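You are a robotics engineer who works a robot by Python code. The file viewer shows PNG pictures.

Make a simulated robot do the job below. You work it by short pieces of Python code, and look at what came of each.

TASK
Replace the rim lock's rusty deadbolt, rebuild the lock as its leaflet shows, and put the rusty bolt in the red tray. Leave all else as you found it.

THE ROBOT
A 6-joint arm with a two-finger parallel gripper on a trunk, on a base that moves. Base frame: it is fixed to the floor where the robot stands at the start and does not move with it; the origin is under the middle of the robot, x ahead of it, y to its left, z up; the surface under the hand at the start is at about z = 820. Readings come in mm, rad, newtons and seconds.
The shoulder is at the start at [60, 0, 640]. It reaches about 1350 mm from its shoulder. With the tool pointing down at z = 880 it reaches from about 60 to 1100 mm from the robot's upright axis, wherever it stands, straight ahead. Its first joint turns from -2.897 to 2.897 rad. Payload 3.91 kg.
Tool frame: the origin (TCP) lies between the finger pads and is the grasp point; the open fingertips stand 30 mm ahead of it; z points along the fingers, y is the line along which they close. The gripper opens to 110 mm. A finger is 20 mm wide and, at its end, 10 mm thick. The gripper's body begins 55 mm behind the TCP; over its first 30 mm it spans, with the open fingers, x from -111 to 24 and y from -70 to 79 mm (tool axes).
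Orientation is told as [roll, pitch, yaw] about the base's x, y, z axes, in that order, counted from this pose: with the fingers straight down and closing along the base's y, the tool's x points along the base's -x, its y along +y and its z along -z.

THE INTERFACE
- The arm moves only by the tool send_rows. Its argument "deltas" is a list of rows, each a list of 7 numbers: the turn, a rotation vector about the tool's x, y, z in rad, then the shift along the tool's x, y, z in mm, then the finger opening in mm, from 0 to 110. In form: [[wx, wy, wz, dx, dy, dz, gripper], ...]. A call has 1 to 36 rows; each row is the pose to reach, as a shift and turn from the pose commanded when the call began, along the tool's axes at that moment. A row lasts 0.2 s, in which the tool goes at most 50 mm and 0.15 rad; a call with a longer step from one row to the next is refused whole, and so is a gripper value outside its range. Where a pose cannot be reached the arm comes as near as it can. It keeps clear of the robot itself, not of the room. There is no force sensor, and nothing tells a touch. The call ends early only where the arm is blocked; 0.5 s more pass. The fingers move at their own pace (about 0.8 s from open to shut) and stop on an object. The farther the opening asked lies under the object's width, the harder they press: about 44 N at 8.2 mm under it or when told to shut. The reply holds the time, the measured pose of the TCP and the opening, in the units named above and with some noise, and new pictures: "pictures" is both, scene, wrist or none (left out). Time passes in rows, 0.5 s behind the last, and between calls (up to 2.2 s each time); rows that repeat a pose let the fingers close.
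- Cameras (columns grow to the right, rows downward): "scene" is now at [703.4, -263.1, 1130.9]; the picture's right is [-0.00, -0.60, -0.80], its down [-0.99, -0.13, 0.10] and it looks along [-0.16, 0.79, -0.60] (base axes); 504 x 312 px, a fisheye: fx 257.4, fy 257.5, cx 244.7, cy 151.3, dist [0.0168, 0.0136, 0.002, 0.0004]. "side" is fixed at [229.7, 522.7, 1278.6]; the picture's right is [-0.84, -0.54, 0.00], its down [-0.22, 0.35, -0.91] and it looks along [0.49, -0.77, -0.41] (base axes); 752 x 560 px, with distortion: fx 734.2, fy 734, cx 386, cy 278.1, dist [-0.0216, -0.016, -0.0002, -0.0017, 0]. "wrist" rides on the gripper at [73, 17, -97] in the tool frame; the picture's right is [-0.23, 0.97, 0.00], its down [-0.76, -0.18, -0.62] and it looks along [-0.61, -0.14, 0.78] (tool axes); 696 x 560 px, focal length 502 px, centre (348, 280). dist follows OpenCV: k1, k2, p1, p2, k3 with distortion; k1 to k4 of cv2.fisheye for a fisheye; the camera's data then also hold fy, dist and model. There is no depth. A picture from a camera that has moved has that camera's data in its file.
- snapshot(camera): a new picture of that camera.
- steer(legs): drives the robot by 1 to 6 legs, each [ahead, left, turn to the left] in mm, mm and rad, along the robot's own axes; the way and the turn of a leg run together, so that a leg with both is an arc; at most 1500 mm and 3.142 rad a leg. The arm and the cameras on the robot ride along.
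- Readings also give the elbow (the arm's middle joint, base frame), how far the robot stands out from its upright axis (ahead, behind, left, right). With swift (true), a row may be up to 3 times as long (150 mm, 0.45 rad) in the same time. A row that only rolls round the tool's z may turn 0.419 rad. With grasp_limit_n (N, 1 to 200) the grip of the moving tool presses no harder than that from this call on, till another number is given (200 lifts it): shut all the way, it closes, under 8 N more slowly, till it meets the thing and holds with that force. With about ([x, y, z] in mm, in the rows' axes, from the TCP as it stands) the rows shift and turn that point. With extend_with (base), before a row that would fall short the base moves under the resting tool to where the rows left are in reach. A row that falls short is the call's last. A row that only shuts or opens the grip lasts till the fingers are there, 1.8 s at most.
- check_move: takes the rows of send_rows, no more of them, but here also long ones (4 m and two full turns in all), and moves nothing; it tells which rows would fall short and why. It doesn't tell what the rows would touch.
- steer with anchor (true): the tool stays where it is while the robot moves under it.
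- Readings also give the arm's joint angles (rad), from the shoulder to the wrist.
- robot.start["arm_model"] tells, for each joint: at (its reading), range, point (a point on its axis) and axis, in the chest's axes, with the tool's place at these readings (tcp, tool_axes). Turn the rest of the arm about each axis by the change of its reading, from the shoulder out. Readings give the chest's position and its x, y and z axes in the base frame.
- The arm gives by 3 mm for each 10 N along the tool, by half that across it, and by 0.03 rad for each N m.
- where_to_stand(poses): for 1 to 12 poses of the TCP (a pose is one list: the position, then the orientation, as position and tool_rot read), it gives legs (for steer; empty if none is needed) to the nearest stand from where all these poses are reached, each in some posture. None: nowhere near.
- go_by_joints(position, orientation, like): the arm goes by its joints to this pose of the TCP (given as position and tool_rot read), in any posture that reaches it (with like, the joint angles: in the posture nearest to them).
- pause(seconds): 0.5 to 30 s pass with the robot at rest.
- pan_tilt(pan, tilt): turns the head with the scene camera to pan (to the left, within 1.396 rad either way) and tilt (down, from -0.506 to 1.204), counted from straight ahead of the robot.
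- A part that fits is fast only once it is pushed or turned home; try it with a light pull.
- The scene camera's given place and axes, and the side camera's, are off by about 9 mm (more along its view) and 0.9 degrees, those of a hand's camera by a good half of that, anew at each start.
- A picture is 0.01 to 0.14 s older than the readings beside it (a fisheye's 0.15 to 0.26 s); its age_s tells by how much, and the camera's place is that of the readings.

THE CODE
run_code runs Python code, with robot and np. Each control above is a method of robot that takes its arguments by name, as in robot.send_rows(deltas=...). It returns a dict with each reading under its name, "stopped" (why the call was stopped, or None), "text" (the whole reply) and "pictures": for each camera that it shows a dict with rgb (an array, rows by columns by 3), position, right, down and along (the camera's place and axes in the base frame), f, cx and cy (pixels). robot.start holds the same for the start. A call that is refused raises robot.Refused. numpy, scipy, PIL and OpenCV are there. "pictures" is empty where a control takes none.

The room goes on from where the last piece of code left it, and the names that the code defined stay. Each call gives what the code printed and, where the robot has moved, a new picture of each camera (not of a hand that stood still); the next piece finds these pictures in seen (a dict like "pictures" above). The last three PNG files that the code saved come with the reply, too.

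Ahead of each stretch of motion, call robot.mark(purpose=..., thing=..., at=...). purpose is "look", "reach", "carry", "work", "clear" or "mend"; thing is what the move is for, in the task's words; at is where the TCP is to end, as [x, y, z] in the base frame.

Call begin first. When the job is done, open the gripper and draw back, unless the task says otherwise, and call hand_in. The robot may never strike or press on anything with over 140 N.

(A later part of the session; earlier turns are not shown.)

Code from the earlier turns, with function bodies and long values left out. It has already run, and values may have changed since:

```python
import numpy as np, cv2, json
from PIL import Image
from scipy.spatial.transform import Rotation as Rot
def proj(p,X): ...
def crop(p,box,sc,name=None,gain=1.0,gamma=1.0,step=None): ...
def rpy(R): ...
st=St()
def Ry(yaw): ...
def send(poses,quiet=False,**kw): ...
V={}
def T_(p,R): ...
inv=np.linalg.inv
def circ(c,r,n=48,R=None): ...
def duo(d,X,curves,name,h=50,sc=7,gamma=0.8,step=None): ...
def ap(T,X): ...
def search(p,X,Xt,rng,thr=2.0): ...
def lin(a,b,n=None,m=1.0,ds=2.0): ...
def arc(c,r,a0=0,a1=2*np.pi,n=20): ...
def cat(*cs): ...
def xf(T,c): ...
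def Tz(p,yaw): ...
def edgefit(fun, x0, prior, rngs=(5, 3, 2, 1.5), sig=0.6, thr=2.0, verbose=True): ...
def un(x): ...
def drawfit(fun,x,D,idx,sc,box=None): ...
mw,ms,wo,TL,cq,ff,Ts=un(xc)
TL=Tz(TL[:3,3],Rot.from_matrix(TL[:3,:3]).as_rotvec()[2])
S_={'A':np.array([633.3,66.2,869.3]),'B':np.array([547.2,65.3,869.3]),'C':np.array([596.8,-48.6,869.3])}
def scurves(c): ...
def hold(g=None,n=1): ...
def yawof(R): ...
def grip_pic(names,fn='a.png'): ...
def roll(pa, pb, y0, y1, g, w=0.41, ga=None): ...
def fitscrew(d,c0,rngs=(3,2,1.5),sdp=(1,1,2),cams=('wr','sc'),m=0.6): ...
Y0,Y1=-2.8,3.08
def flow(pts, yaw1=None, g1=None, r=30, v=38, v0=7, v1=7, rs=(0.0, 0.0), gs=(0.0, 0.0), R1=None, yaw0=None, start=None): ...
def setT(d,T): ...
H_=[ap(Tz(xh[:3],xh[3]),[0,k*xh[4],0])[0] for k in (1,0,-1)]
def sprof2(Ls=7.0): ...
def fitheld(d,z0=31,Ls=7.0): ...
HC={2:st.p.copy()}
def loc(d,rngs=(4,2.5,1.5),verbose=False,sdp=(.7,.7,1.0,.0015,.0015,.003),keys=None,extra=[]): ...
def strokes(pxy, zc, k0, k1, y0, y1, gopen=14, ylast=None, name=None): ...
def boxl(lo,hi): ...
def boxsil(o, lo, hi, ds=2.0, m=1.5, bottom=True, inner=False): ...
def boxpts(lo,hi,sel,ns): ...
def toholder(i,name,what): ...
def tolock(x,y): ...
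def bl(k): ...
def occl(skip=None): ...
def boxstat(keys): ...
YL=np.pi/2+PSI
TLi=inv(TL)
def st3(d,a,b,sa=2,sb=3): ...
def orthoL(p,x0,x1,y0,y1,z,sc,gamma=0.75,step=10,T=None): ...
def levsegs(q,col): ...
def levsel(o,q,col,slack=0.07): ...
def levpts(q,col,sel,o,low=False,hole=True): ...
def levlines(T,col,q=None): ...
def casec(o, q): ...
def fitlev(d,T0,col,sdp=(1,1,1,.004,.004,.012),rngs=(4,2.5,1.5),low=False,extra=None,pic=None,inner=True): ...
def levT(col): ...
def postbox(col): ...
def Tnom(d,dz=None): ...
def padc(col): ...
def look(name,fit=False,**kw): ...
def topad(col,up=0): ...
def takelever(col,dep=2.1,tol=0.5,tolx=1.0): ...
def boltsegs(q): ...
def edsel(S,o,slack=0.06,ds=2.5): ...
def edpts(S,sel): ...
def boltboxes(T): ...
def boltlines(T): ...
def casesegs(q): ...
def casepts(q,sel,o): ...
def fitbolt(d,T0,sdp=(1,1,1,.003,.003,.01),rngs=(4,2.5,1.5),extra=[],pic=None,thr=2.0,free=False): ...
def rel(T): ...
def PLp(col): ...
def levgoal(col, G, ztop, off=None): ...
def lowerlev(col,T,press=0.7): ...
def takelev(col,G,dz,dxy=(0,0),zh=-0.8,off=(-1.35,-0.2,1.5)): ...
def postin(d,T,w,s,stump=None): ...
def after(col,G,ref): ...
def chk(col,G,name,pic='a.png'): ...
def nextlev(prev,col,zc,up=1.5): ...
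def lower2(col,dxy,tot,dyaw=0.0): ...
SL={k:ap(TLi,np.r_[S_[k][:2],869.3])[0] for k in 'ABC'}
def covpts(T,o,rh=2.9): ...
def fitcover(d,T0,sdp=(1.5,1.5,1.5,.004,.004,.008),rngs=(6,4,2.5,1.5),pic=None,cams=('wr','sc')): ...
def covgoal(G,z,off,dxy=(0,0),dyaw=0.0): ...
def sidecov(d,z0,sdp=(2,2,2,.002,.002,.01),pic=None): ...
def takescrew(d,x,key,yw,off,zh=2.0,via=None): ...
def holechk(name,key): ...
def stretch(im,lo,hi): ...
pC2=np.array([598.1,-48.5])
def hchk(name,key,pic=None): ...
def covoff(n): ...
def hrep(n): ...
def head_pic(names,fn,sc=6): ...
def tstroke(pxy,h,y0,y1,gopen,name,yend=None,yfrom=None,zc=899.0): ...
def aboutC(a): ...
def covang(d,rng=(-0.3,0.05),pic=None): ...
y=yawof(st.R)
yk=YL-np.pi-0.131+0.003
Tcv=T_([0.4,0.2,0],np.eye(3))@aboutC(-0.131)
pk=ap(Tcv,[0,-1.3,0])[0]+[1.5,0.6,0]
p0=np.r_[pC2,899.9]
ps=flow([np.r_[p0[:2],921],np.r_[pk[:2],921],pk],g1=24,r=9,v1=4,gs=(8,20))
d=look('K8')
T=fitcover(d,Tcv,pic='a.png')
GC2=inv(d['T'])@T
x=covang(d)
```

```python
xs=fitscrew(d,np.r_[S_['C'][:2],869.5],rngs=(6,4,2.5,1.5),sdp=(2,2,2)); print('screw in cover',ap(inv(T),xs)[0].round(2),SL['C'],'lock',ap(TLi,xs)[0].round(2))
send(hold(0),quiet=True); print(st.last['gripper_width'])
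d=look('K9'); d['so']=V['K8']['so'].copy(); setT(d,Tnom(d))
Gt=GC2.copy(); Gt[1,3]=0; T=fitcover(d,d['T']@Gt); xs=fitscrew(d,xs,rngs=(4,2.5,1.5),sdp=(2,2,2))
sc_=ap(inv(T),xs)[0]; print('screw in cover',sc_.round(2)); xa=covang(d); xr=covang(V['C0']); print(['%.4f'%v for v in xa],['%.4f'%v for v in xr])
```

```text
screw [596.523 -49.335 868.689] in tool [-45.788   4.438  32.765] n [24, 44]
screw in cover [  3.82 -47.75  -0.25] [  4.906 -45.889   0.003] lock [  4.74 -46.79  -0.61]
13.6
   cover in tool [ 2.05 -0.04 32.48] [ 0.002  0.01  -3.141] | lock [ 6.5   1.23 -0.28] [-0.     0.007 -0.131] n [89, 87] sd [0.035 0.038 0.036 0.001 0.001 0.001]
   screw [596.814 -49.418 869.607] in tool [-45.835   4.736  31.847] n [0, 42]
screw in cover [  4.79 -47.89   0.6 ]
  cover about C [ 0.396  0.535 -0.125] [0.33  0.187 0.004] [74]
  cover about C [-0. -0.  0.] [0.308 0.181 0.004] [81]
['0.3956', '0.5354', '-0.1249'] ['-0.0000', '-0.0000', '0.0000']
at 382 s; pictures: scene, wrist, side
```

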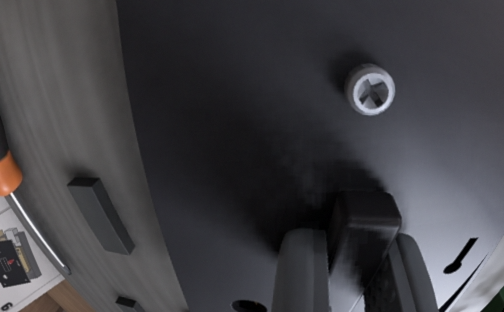

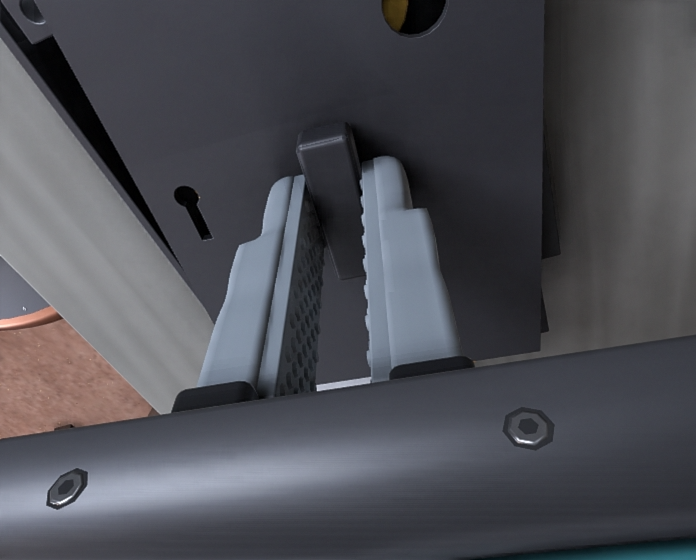

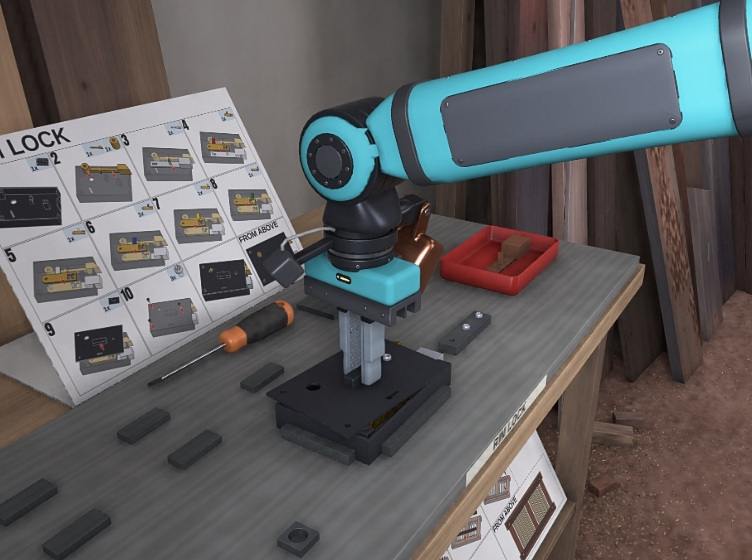

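```python
cC=np.r_[S_['C'][:2],0]+[1.5,0.6,0]; p0=st.p.copy(); y0=yawof(st.R); ps=[]
for u in (0.2,0.5,0.8,1.0,1.0):
    a=0.132*u; Rz=Rot.from_rotvec([0,0,a]).as_matrix()
    ps.append((cC+Rz@(p0-cC)+np.array([0,-0.6,0])*u,Ry(y0+a),0))
send(ps)
d=look('K10'); d['so']=V['K8']['so'].copy(); setT(d,Tnom(d)); T=fitcover(d,d['T']@Gt,pic='a.png')
for n in ['C0','K10']: print(n,end=''); sidecov(V[n],0,sdp=(2,2,.01,.0001,.0001,.01))
A=[crop(V[n]['side'],(265,325,465,475),4,gamma=0.6,step=10) for n in ['C0','K10']]
Image.fromarray(np.hstack(A)).save('b.png')
```

```text
t 383.4 pos [592.6, -1.7, 902.5] rot [-0.002, -0.006, -1.561] grip 13.6 stopped None
   cmd [593.154  -3.649 900.6  ] [ 0.     0.    -1.557] meas-cmd [-0.554  1.949  1.9  ] [-0.006  0.002 -0.004] J [0.002, -0.086, 0.0, 1.97, -0.005, 1.257, 1.564]
   cover in tool [ 1.46 -0.04 32.33] [-0.01   0.009 -3.139] | lock [ 0.28 -0.16 -0.13] [ 0.007  0.005 -0.001] n [86, 88] sd [0.035 0.049 0.035 0.001 0.001 0.001]
C0  side cover [ 0.086 -0.05  -0.     0.     0.     0.006] [0.16  0.181 0.01  0.    0.    0.003] [84]
K10  side cover [ 1.008  0.238  0.     0.     0.    -0.006] [0.168 0.185 0.01  0.    0.    0.003] [82]
at 383 s; pictures: scene, wrist, side, a.png, b.png
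```

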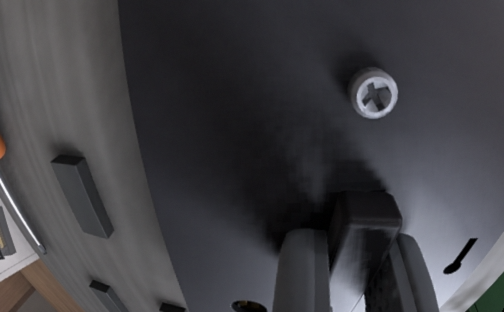

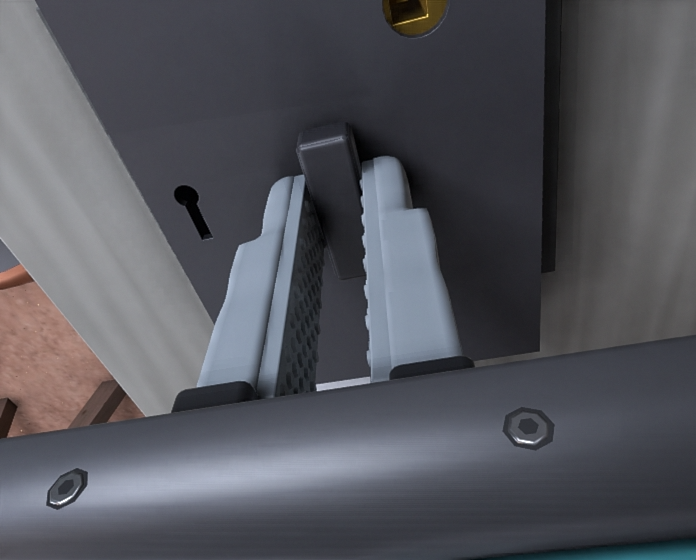

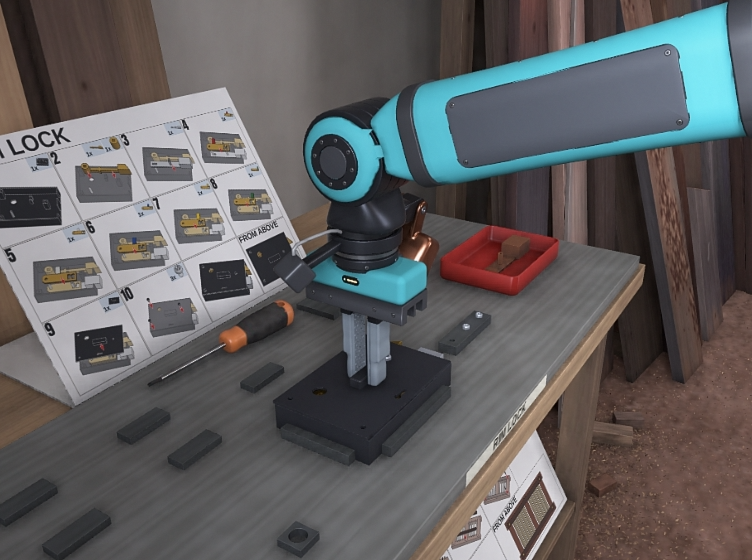

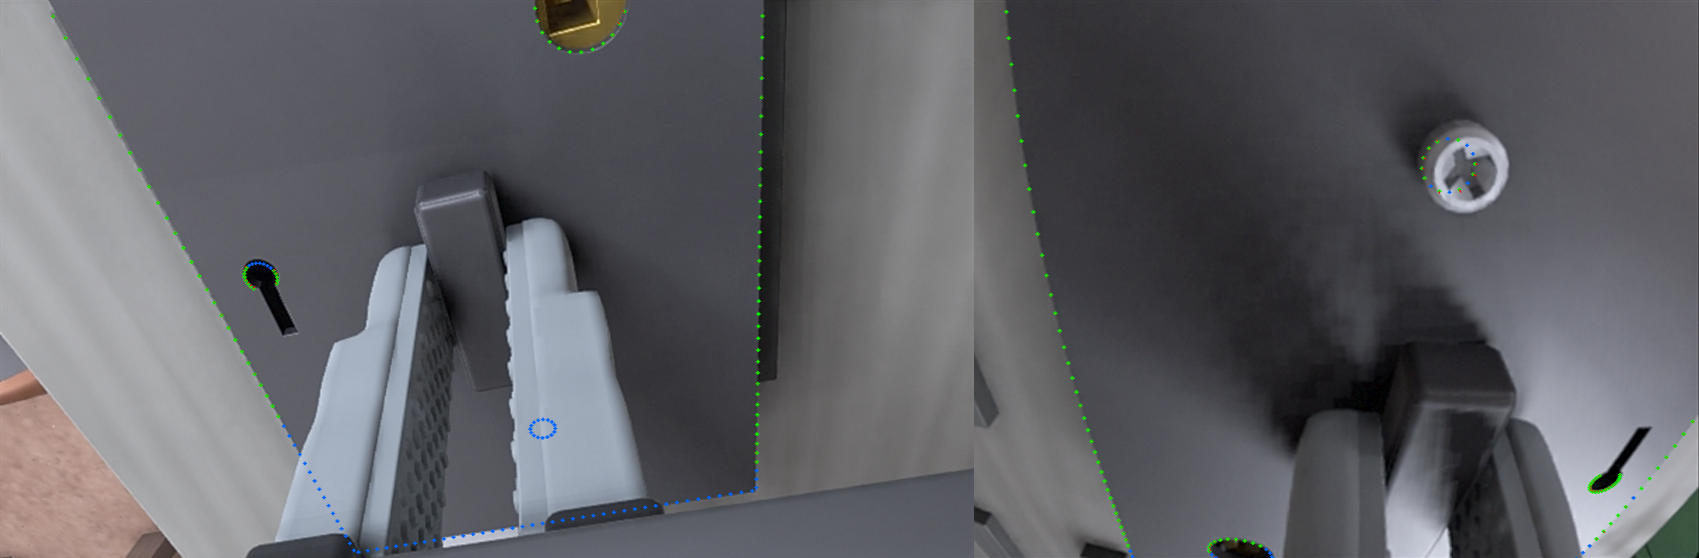

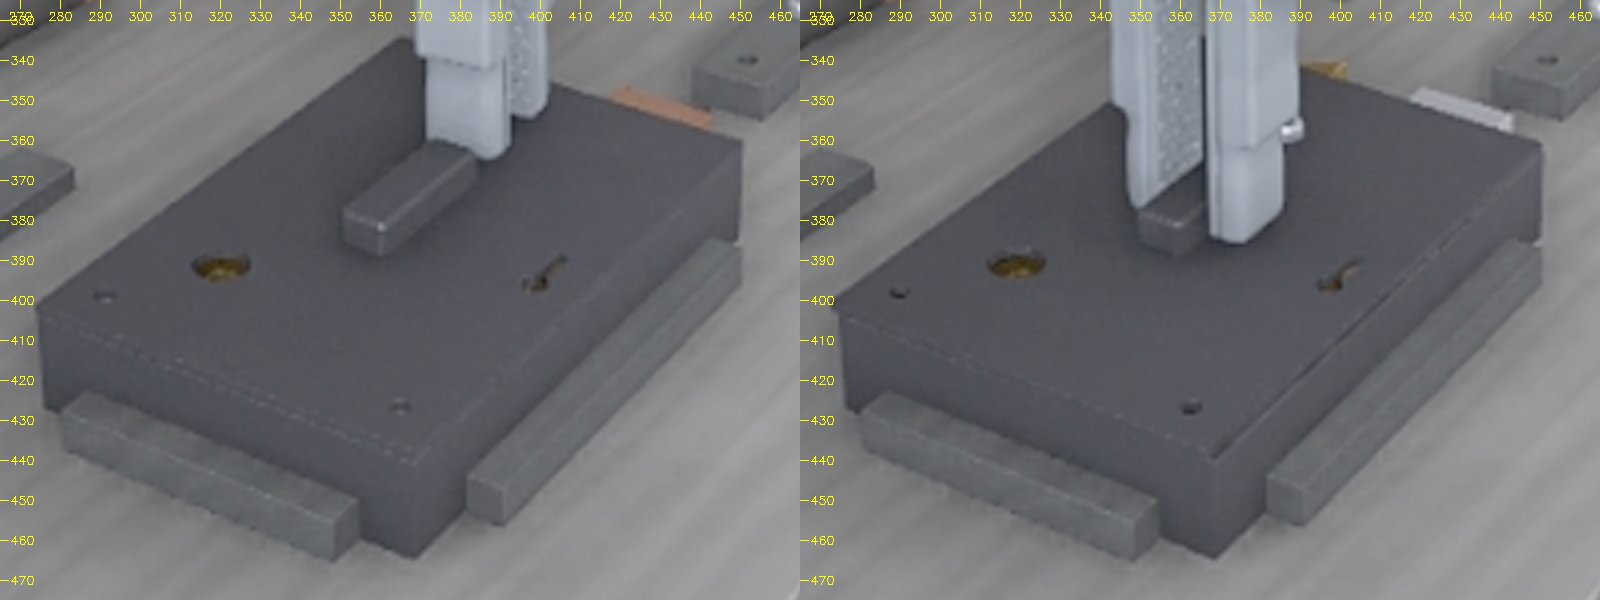

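```python
p1=st.p+[-0.95,-0.35,0]; R1=Ry(yawof(st.R)+0.012)
send([(p1,R1,0)]*2)
d=look('K11')
for n in ['C0','K11']: print(n,end=''); sidecov(V[n],0,sdp=(2,2,.01,.0001,.0001,.01))
A=[crop(V[n]['side'],(265,325,465,475),4,gamma=0.6,step=10) for n in ['C0','K11']]
Image.fromarray(np.hstack(A)).save('b.png')
```

```text
t 384.0 pos [591.9, -1.5, 902.0] rot [-0.003, -0.004, -1.547] grip 13.6 stopped None
   cmd [592.204  -3.999 900.6  ] [ 0.     0.    -1.545] meas-cmd [-0.304  2.499  1.4  ] [-0.004  0.003 -0.002] J [0.002, -0.087, 0.0, 1.972, -0.003, 1.257, 1.548]
C0  side cover [ 0.086 -0.05  -0.     0.     0.     0.006] [0.16  0.181 0.01  0.    0.    0.003] [84]
K11  side cover [-0.023  0.12  -0.     0.     0.     0.008] [0.16  0.178 0.01  0.    0.    0.003] [84]
at 384 s; pictures: scene, wrist, side, b.png
```

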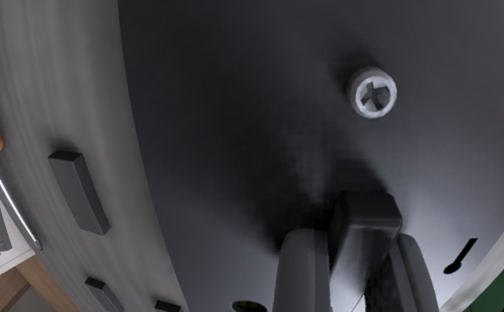

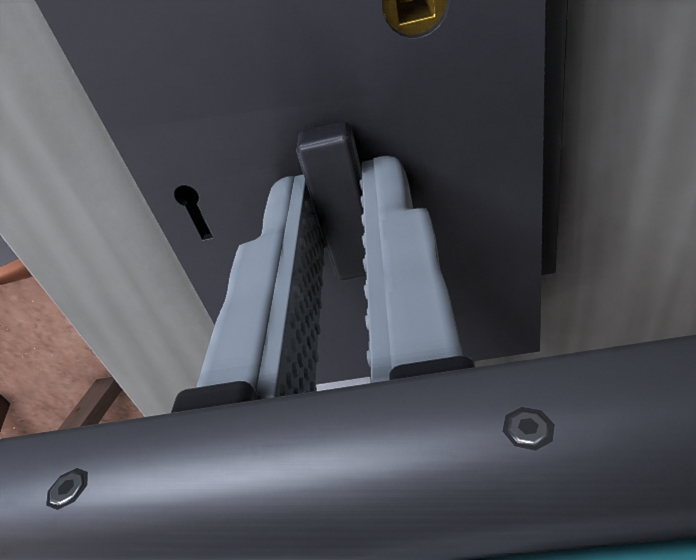

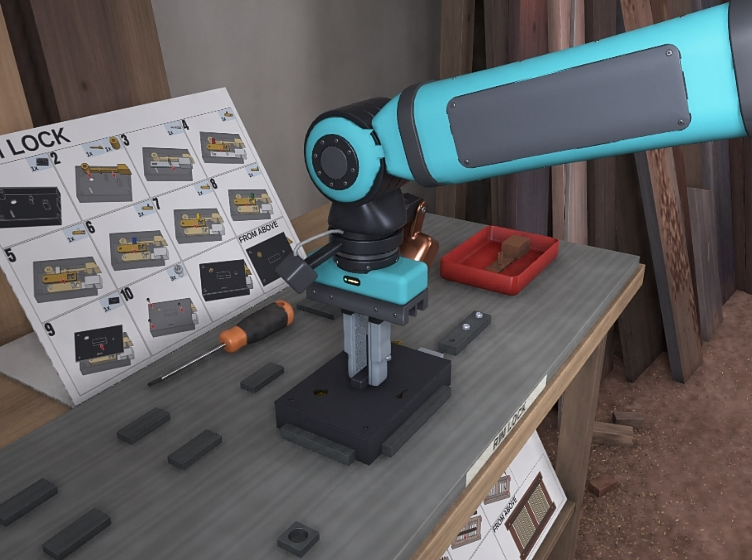

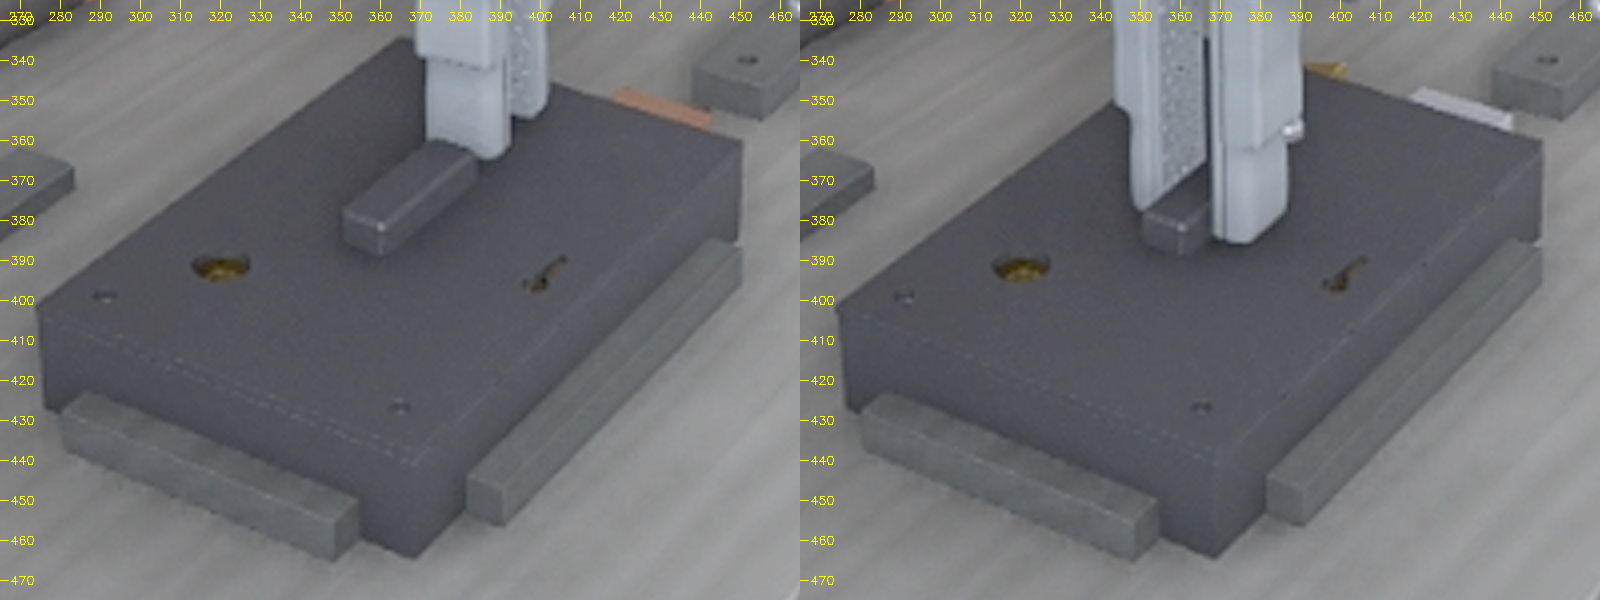

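```python
robot.mark(purpose='clear',thing='cover',at=list(st.p+[0,0,25]))
p0=st.p.copy(); send(hold(24),quiet=True)
ph=np.array([HC[1][0],HC[1][1],880.2])
robot.mark(purpose='reach',thing='cover screw',at=list(ph))
ps=flow([np.r_[p0[:2],928],np.r_[ph[:2],920],ph],yaw1=0.0,g1=17,r=18,v1=4,rs=(22,15),gs=(30,20))
send(ps+ps[-1:])
d=look('S1'); x=fitscrew(d,np.r_[H_[1][:2],850.3])
for n in ['C0','S1']: print(n,end=''); sidecov(V[n],0,sdp=(2,2,.01,.0001,.0001,.01))
duo(d,x,scurves(x),'a.png')
```

```text
t 388.1 pos [573.2, -186.2, 881.2] rot [0.004, -0.002, -0.003] grip 17.7 stopped None
   cmd [ 574.571 -187.561  880.2  ] [0. 0. 0.] meas-cmd [-1.371  1.361  1.   ] [ 0.004 -0.002 -0.003] J [0.351, -0.056, 0.0, 1.979, 0.003, 1.215, -0.349]
   screw [ 573.994 -188.795  849.332] in tool [-0.956 -0.632 31.767] n [44, 36]
C0  side cover [ 0.086 -0.05  -0.     0.     0.     0.006] [0.16  0.181 0.01  0.    0.    0.003] [84]
S1  side cover [-0.409  0.092 -0.     0.     0.     0.013] [0.163 0.183 0.01  0.    0.    0.003] [81]
at 388 s; pictures: scene, wrist, side, a.png
```

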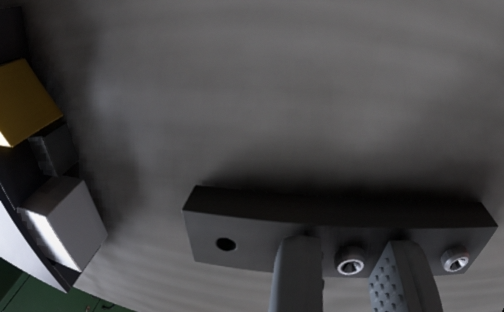

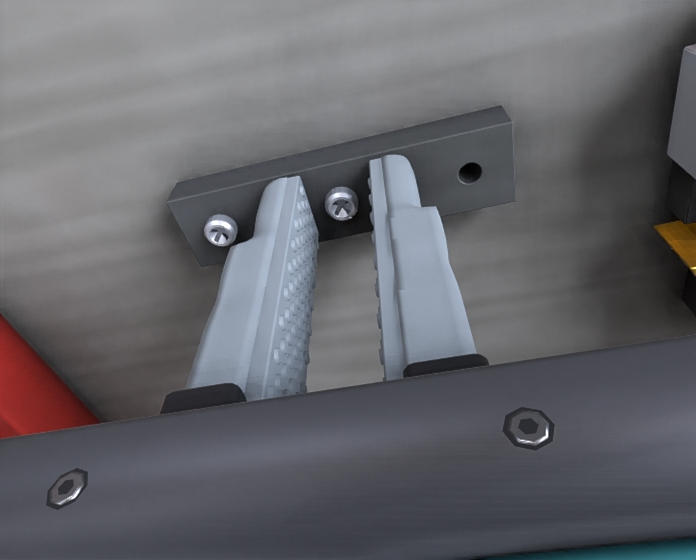

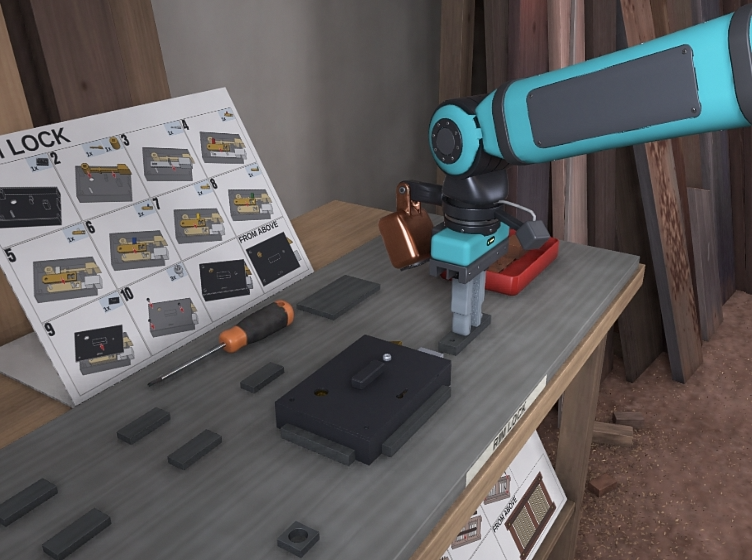

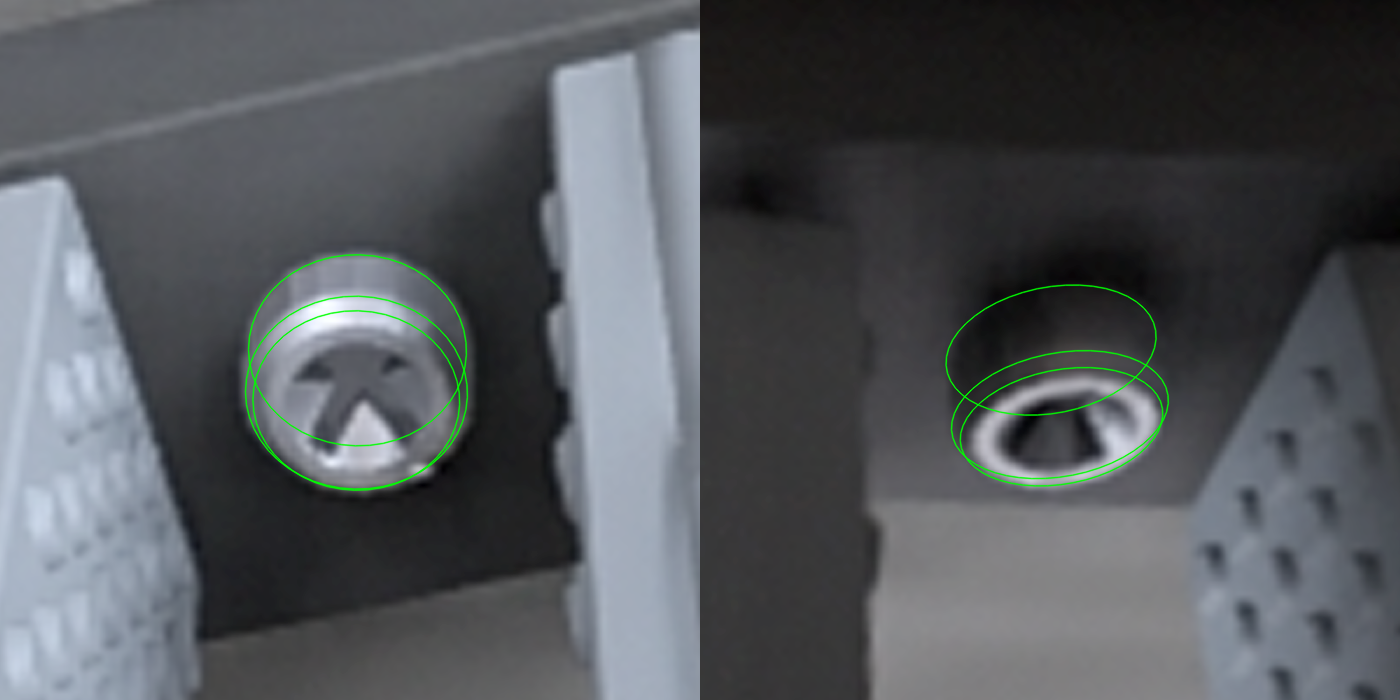

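```python
takescrew(d,x,'A',Y1,(633.7-633.8,66.8-67.7,1.4))
d,tip=holechk('SA1','A')
def holepic(d,key,fn='b.png',lo=10,hi=110):
    hc=np.r_[S_[key][:2],869.3]; ims=[]
    for c,box in (('wr',(322,160,362,200)),('sc',(308,215,348,255))):
        im=stretch(crop(d[c],box,16),lo,hi).copy()
        for cv_,cc in [(circ(hc,3.0),(255,255,0)),(circ(hc-[0,0,3],3.0),(255,120,0))]:
            uv=(proj(d[c],cv_)-box[:2])*16
            for q in uv[::2]: cv2.circle(im,(int(q[0]),int(q[1])),2,cc,-1)
        ims.append(im)
    Image.fromarray(np.hstack(ims)).save(fn)
holepic(d,'A')
f,x,D=d['fit']; a=drawfit(f,x,D,[0],1.3,(0,0,696,430)); b=drawfit(f,x,D,[1],559/312,(100,0,504,312)); Image.fromarray(np.hstack([a[:556],b[:556]])).save('c.png')
```

```text
grip 7.6
t 394.4 pos [632.0, 70.0, 909.1] rot [-0.003, -0.005, 3.08] grip 7.6 stopped None
   cmd [633.816  67.68  907.9  ] [0.   0.   3.08] meas-cmd [-1.816  2.32   1.2  ] [ 0.003  0.005 -0.   ] J [-0.12, -0.016, 0.0, 1.885, 0.003, 1.272, -2.962]
   held [-0.173 -0.118 31.189  0.01  -0.003  7.482] tip tool [-0.193 -0.192 38.671] tip [632.174  67.282 870.129] [26, 16, 23, 21]
   loc [633.566  65.922 909.344] [-0.002  0.003  3.074] true-cmd [-0.25  -1.758  1.444] n [12, 76] sd [0.12 0.09 0.09]
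   held [-0.173 -0.118 31.189  0.01  -0.003  7.482] tip tool [-0.193 -0.192 38.671] tip [633.499  66.192 870.674] [26, 16, 23, 21]
tip - cover hole [-0.22 -0.09  1.37]
at 394 s; pictures: scene, wrist, side, a.png, b.png, c.png
```

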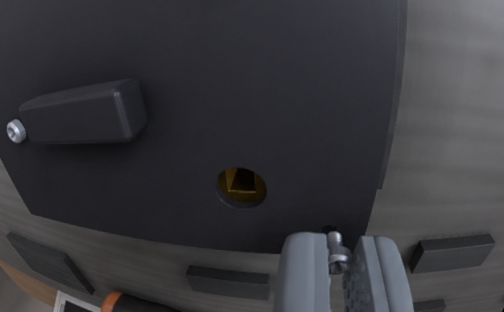

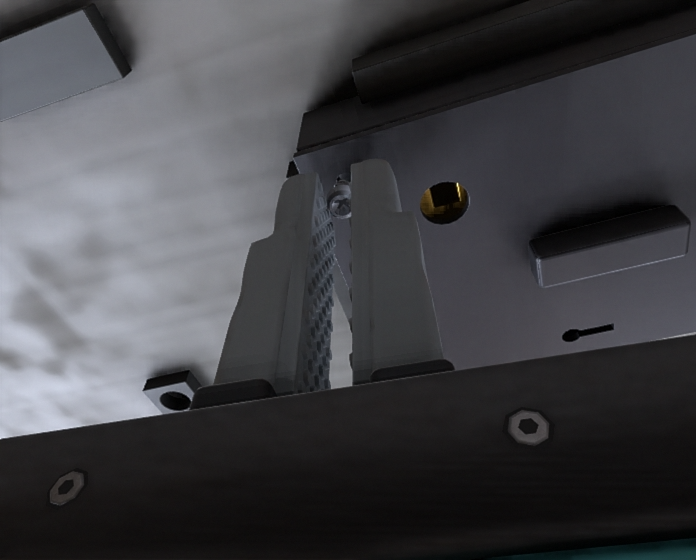

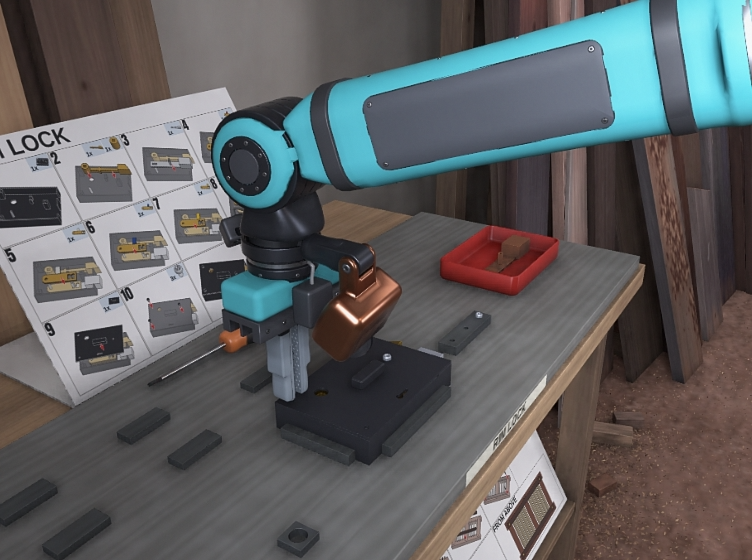

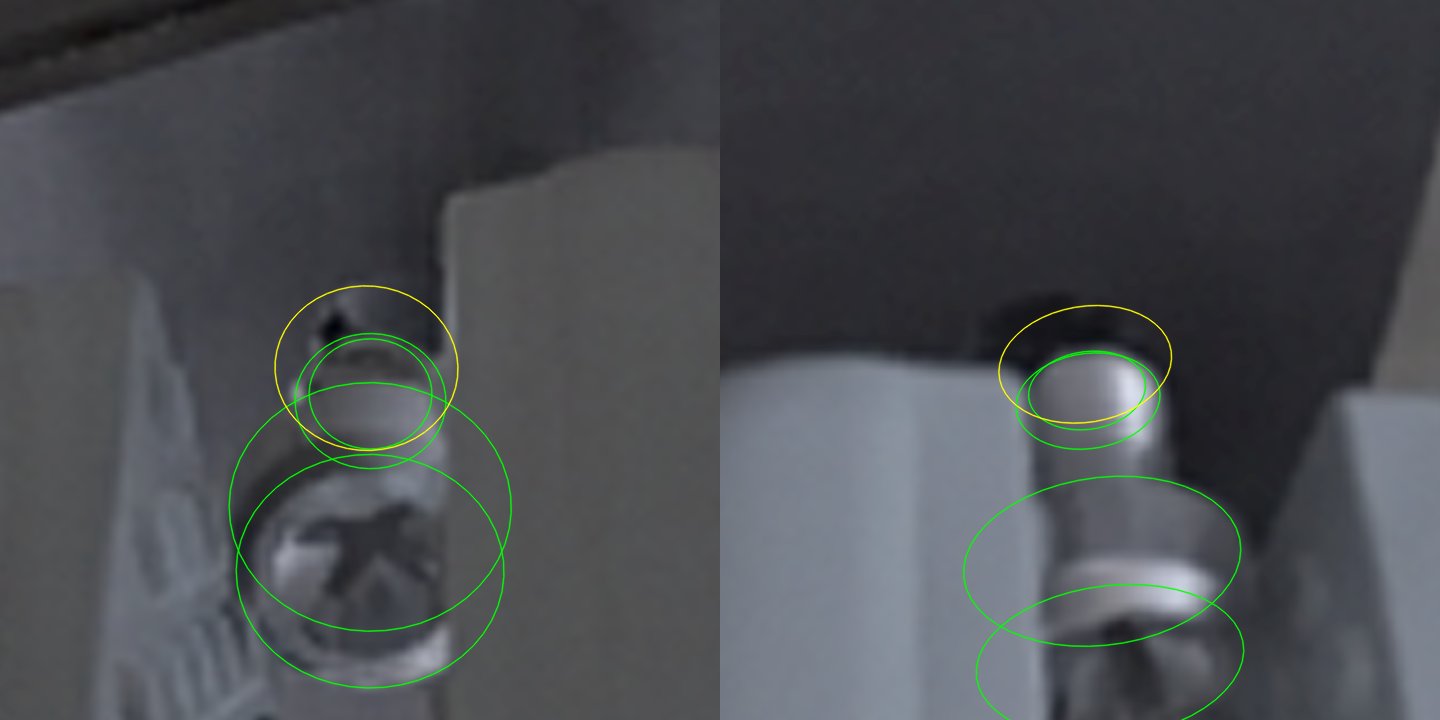

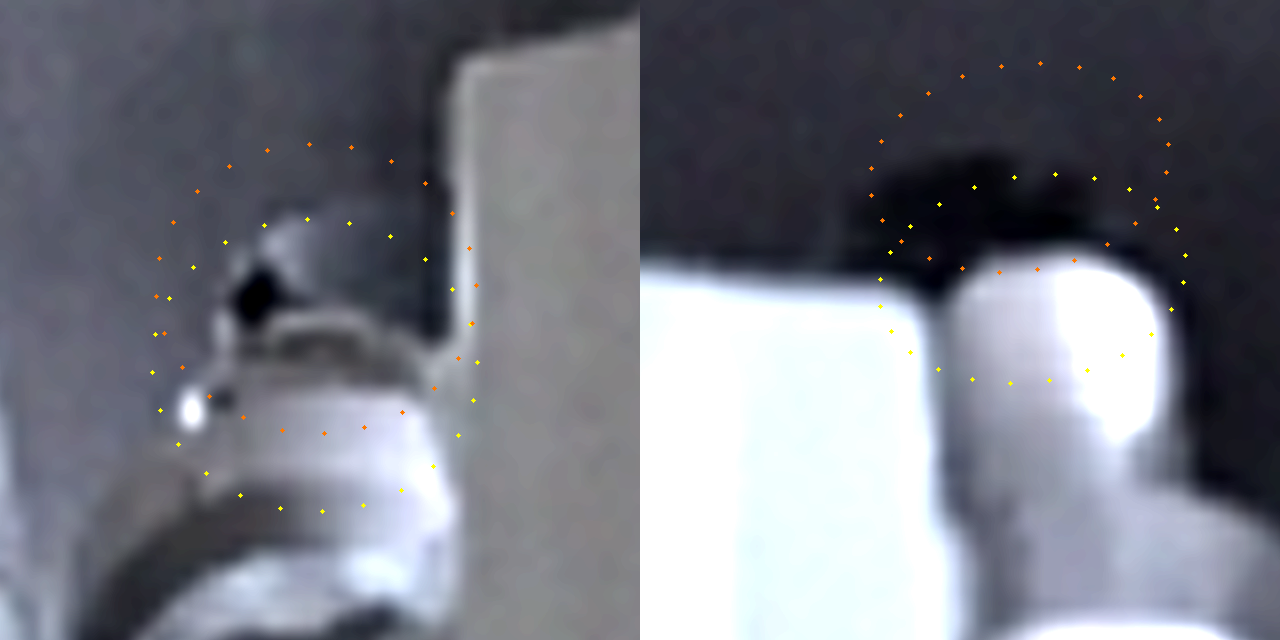

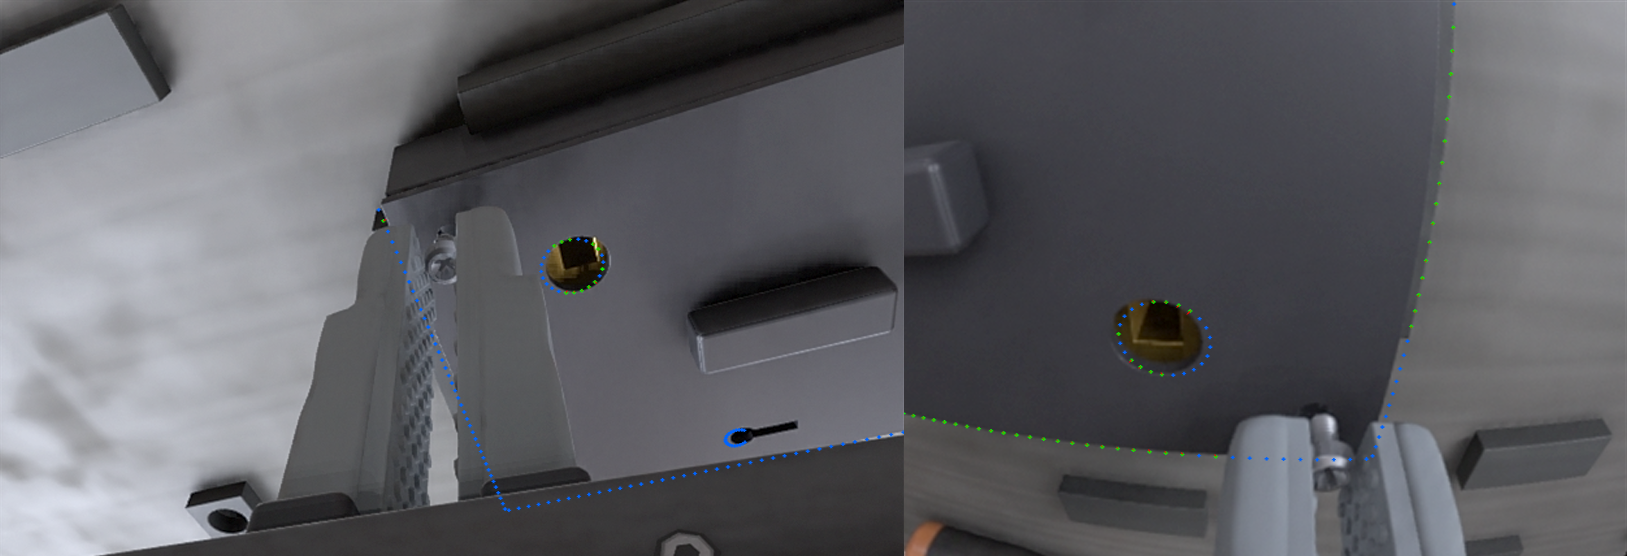

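```python
def mloc(d,keys=['cover'],dxs=(-1,0,1),dys=(-1,0,1)):
    import io,contextlib
    best=None
    for dx in dxs:
        for dy in dys:
            T0=Tnom(d); T0[:3,3]+=[dx,dy,0.5]; setT(d,T0)
            with contextlib.redirect_stdout(io.StringIO()): loc(d,keys=keys,rngs=(2.5,1.5,1.5),sdp=(1,1,1.5,.002,.002,.003))
            n=[int(e[2].sum()) for e in d['fit'][2]]; s=2*n[0]+n[1]
            if best is None or s>best[0]: best=(s,d['T'].copy(),d['fit'],n)
    setT(d,best[1]); d['fit']=best[2]; print('   mloc true-cmd',(d['T'][:3,3]-d['cmd'][0]).round(2),rpy(d['T'][:3,:3]),best[3])
    f,x,D=d['fit']; a=drawfit(f,x,D,[0],1.3,(0,0,696,430)); b=drawfit(f,x,D,[1],559/312,(100,0,504,312)); Image.fromarray(np.hstack([a[:556],b[:556]])).save('c.png')
mloc(d); tip,cv_=fitheld(d); print(tip-np.r_[S_['A'][:2],869.3]); holepic(d,'A')
```

```text
mloc true-cmd [ 0.   -0.52  1.71] [-0.001  0.003  3.066] [30, 99]
   held [-0.173 -0.118 31.189  0.01  -0.003  7.482] tip tool [-0.193 -0.192 38.671] tip [633.761  67.401 870.941] [26, 16, 23, 21]
[0.045 1.12  1.641]
at 394 s; pictures: c.png, b.png
```

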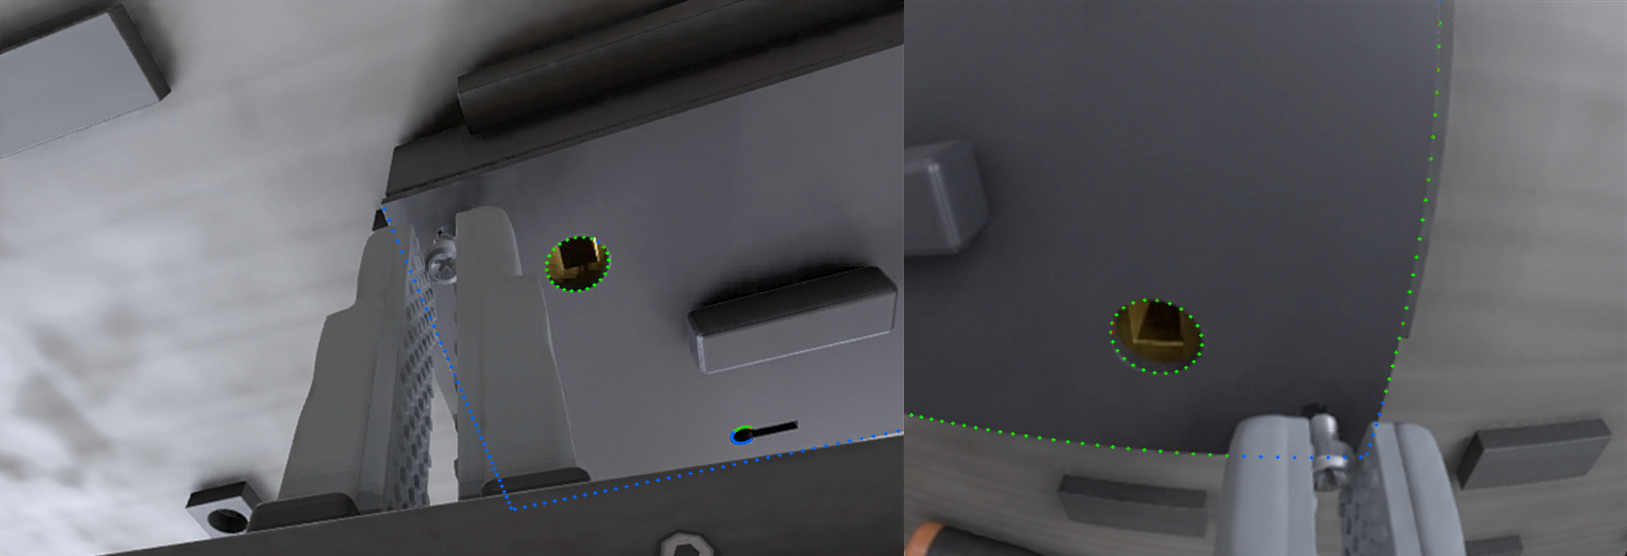

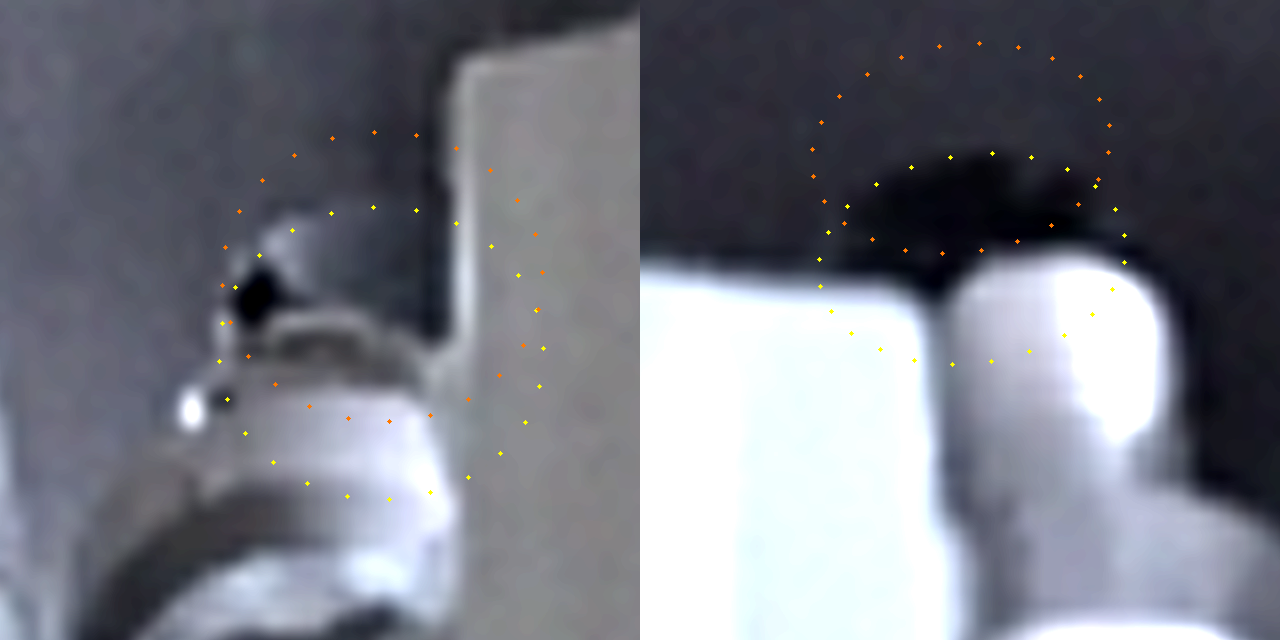

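```python
p0=st.p.copy(); c=np.array([0,-1.25,0]); Rq=st.R
send([(p0+c+[0,0,-0.3],Rq,0),(p0+c+[0,0,-1.2],Rq,0),(p0+c+[0,0,-2.6],Rq,0),(p0+c+[0,0,-3.9],Rq,0),(p0+c+[0,0,-3.9],Rq,0),(p0+c+[1.35,-0.35,-3.9],Rq,0),(p0+c+[1.35,-0.35,-3.9],Rq,0)])
d=look('SA2'); mloc(d); tip,cv_=fitheld(d); print(tip-np.r_[S_['A'][:2],869.3])
for n in ['C0','SA1','SA2']: print(n,end=''); sidecov(V[n],0,sdp=(2,2,.01,.0001,.0001,.01))
grip_pic(['SA1','SA2'],'a.png')
```

```text
t 395.9 pos [633.3, 69.0, 906.2] rot [-0.002, -0.005, 3.08] grip 7.6 stopped None
   cmd [635.166  66.08  904.   ] [0.   0.   3.08] meas-cmd [-1.866  2.92   2.2  ] [ 0.002  0.005 -0.   ] J [-0.119, -0.012, 0.0, 1.887, 0.002, 1.267, -2.962]
   mloc true-cmd [-0.58 -0.53  1.34] [0.    0.001 3.067] [23, 95]
   held [-0.185 -0.073 30.941  0.049 -0.018  6.602] tip tool [-0.305 -0.398 37.534] tip [634.35   65.952 867.806] [20, 15, 26, 19]
[ 0.633 -0.329 -1.494]
C0  side cover [ 0.086 -0.05  -0.     0.     0.     0.006] [0.16  0.181 0.01  0.    0.    0.003] [84]
SA1  side cover [-0.307  0.055 -0.     0.     0.     0.013] [0.172 0.188 0.01  0.    0.    0.004] [71]
SA2  side cover [-0.433  0.114 -0.     0.     0.     0.015] [0.173 0.184 0.01  0.    0.    0.004] [73]
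at 396 s; pictures: scene, wrist, side, c.png, a.png
```

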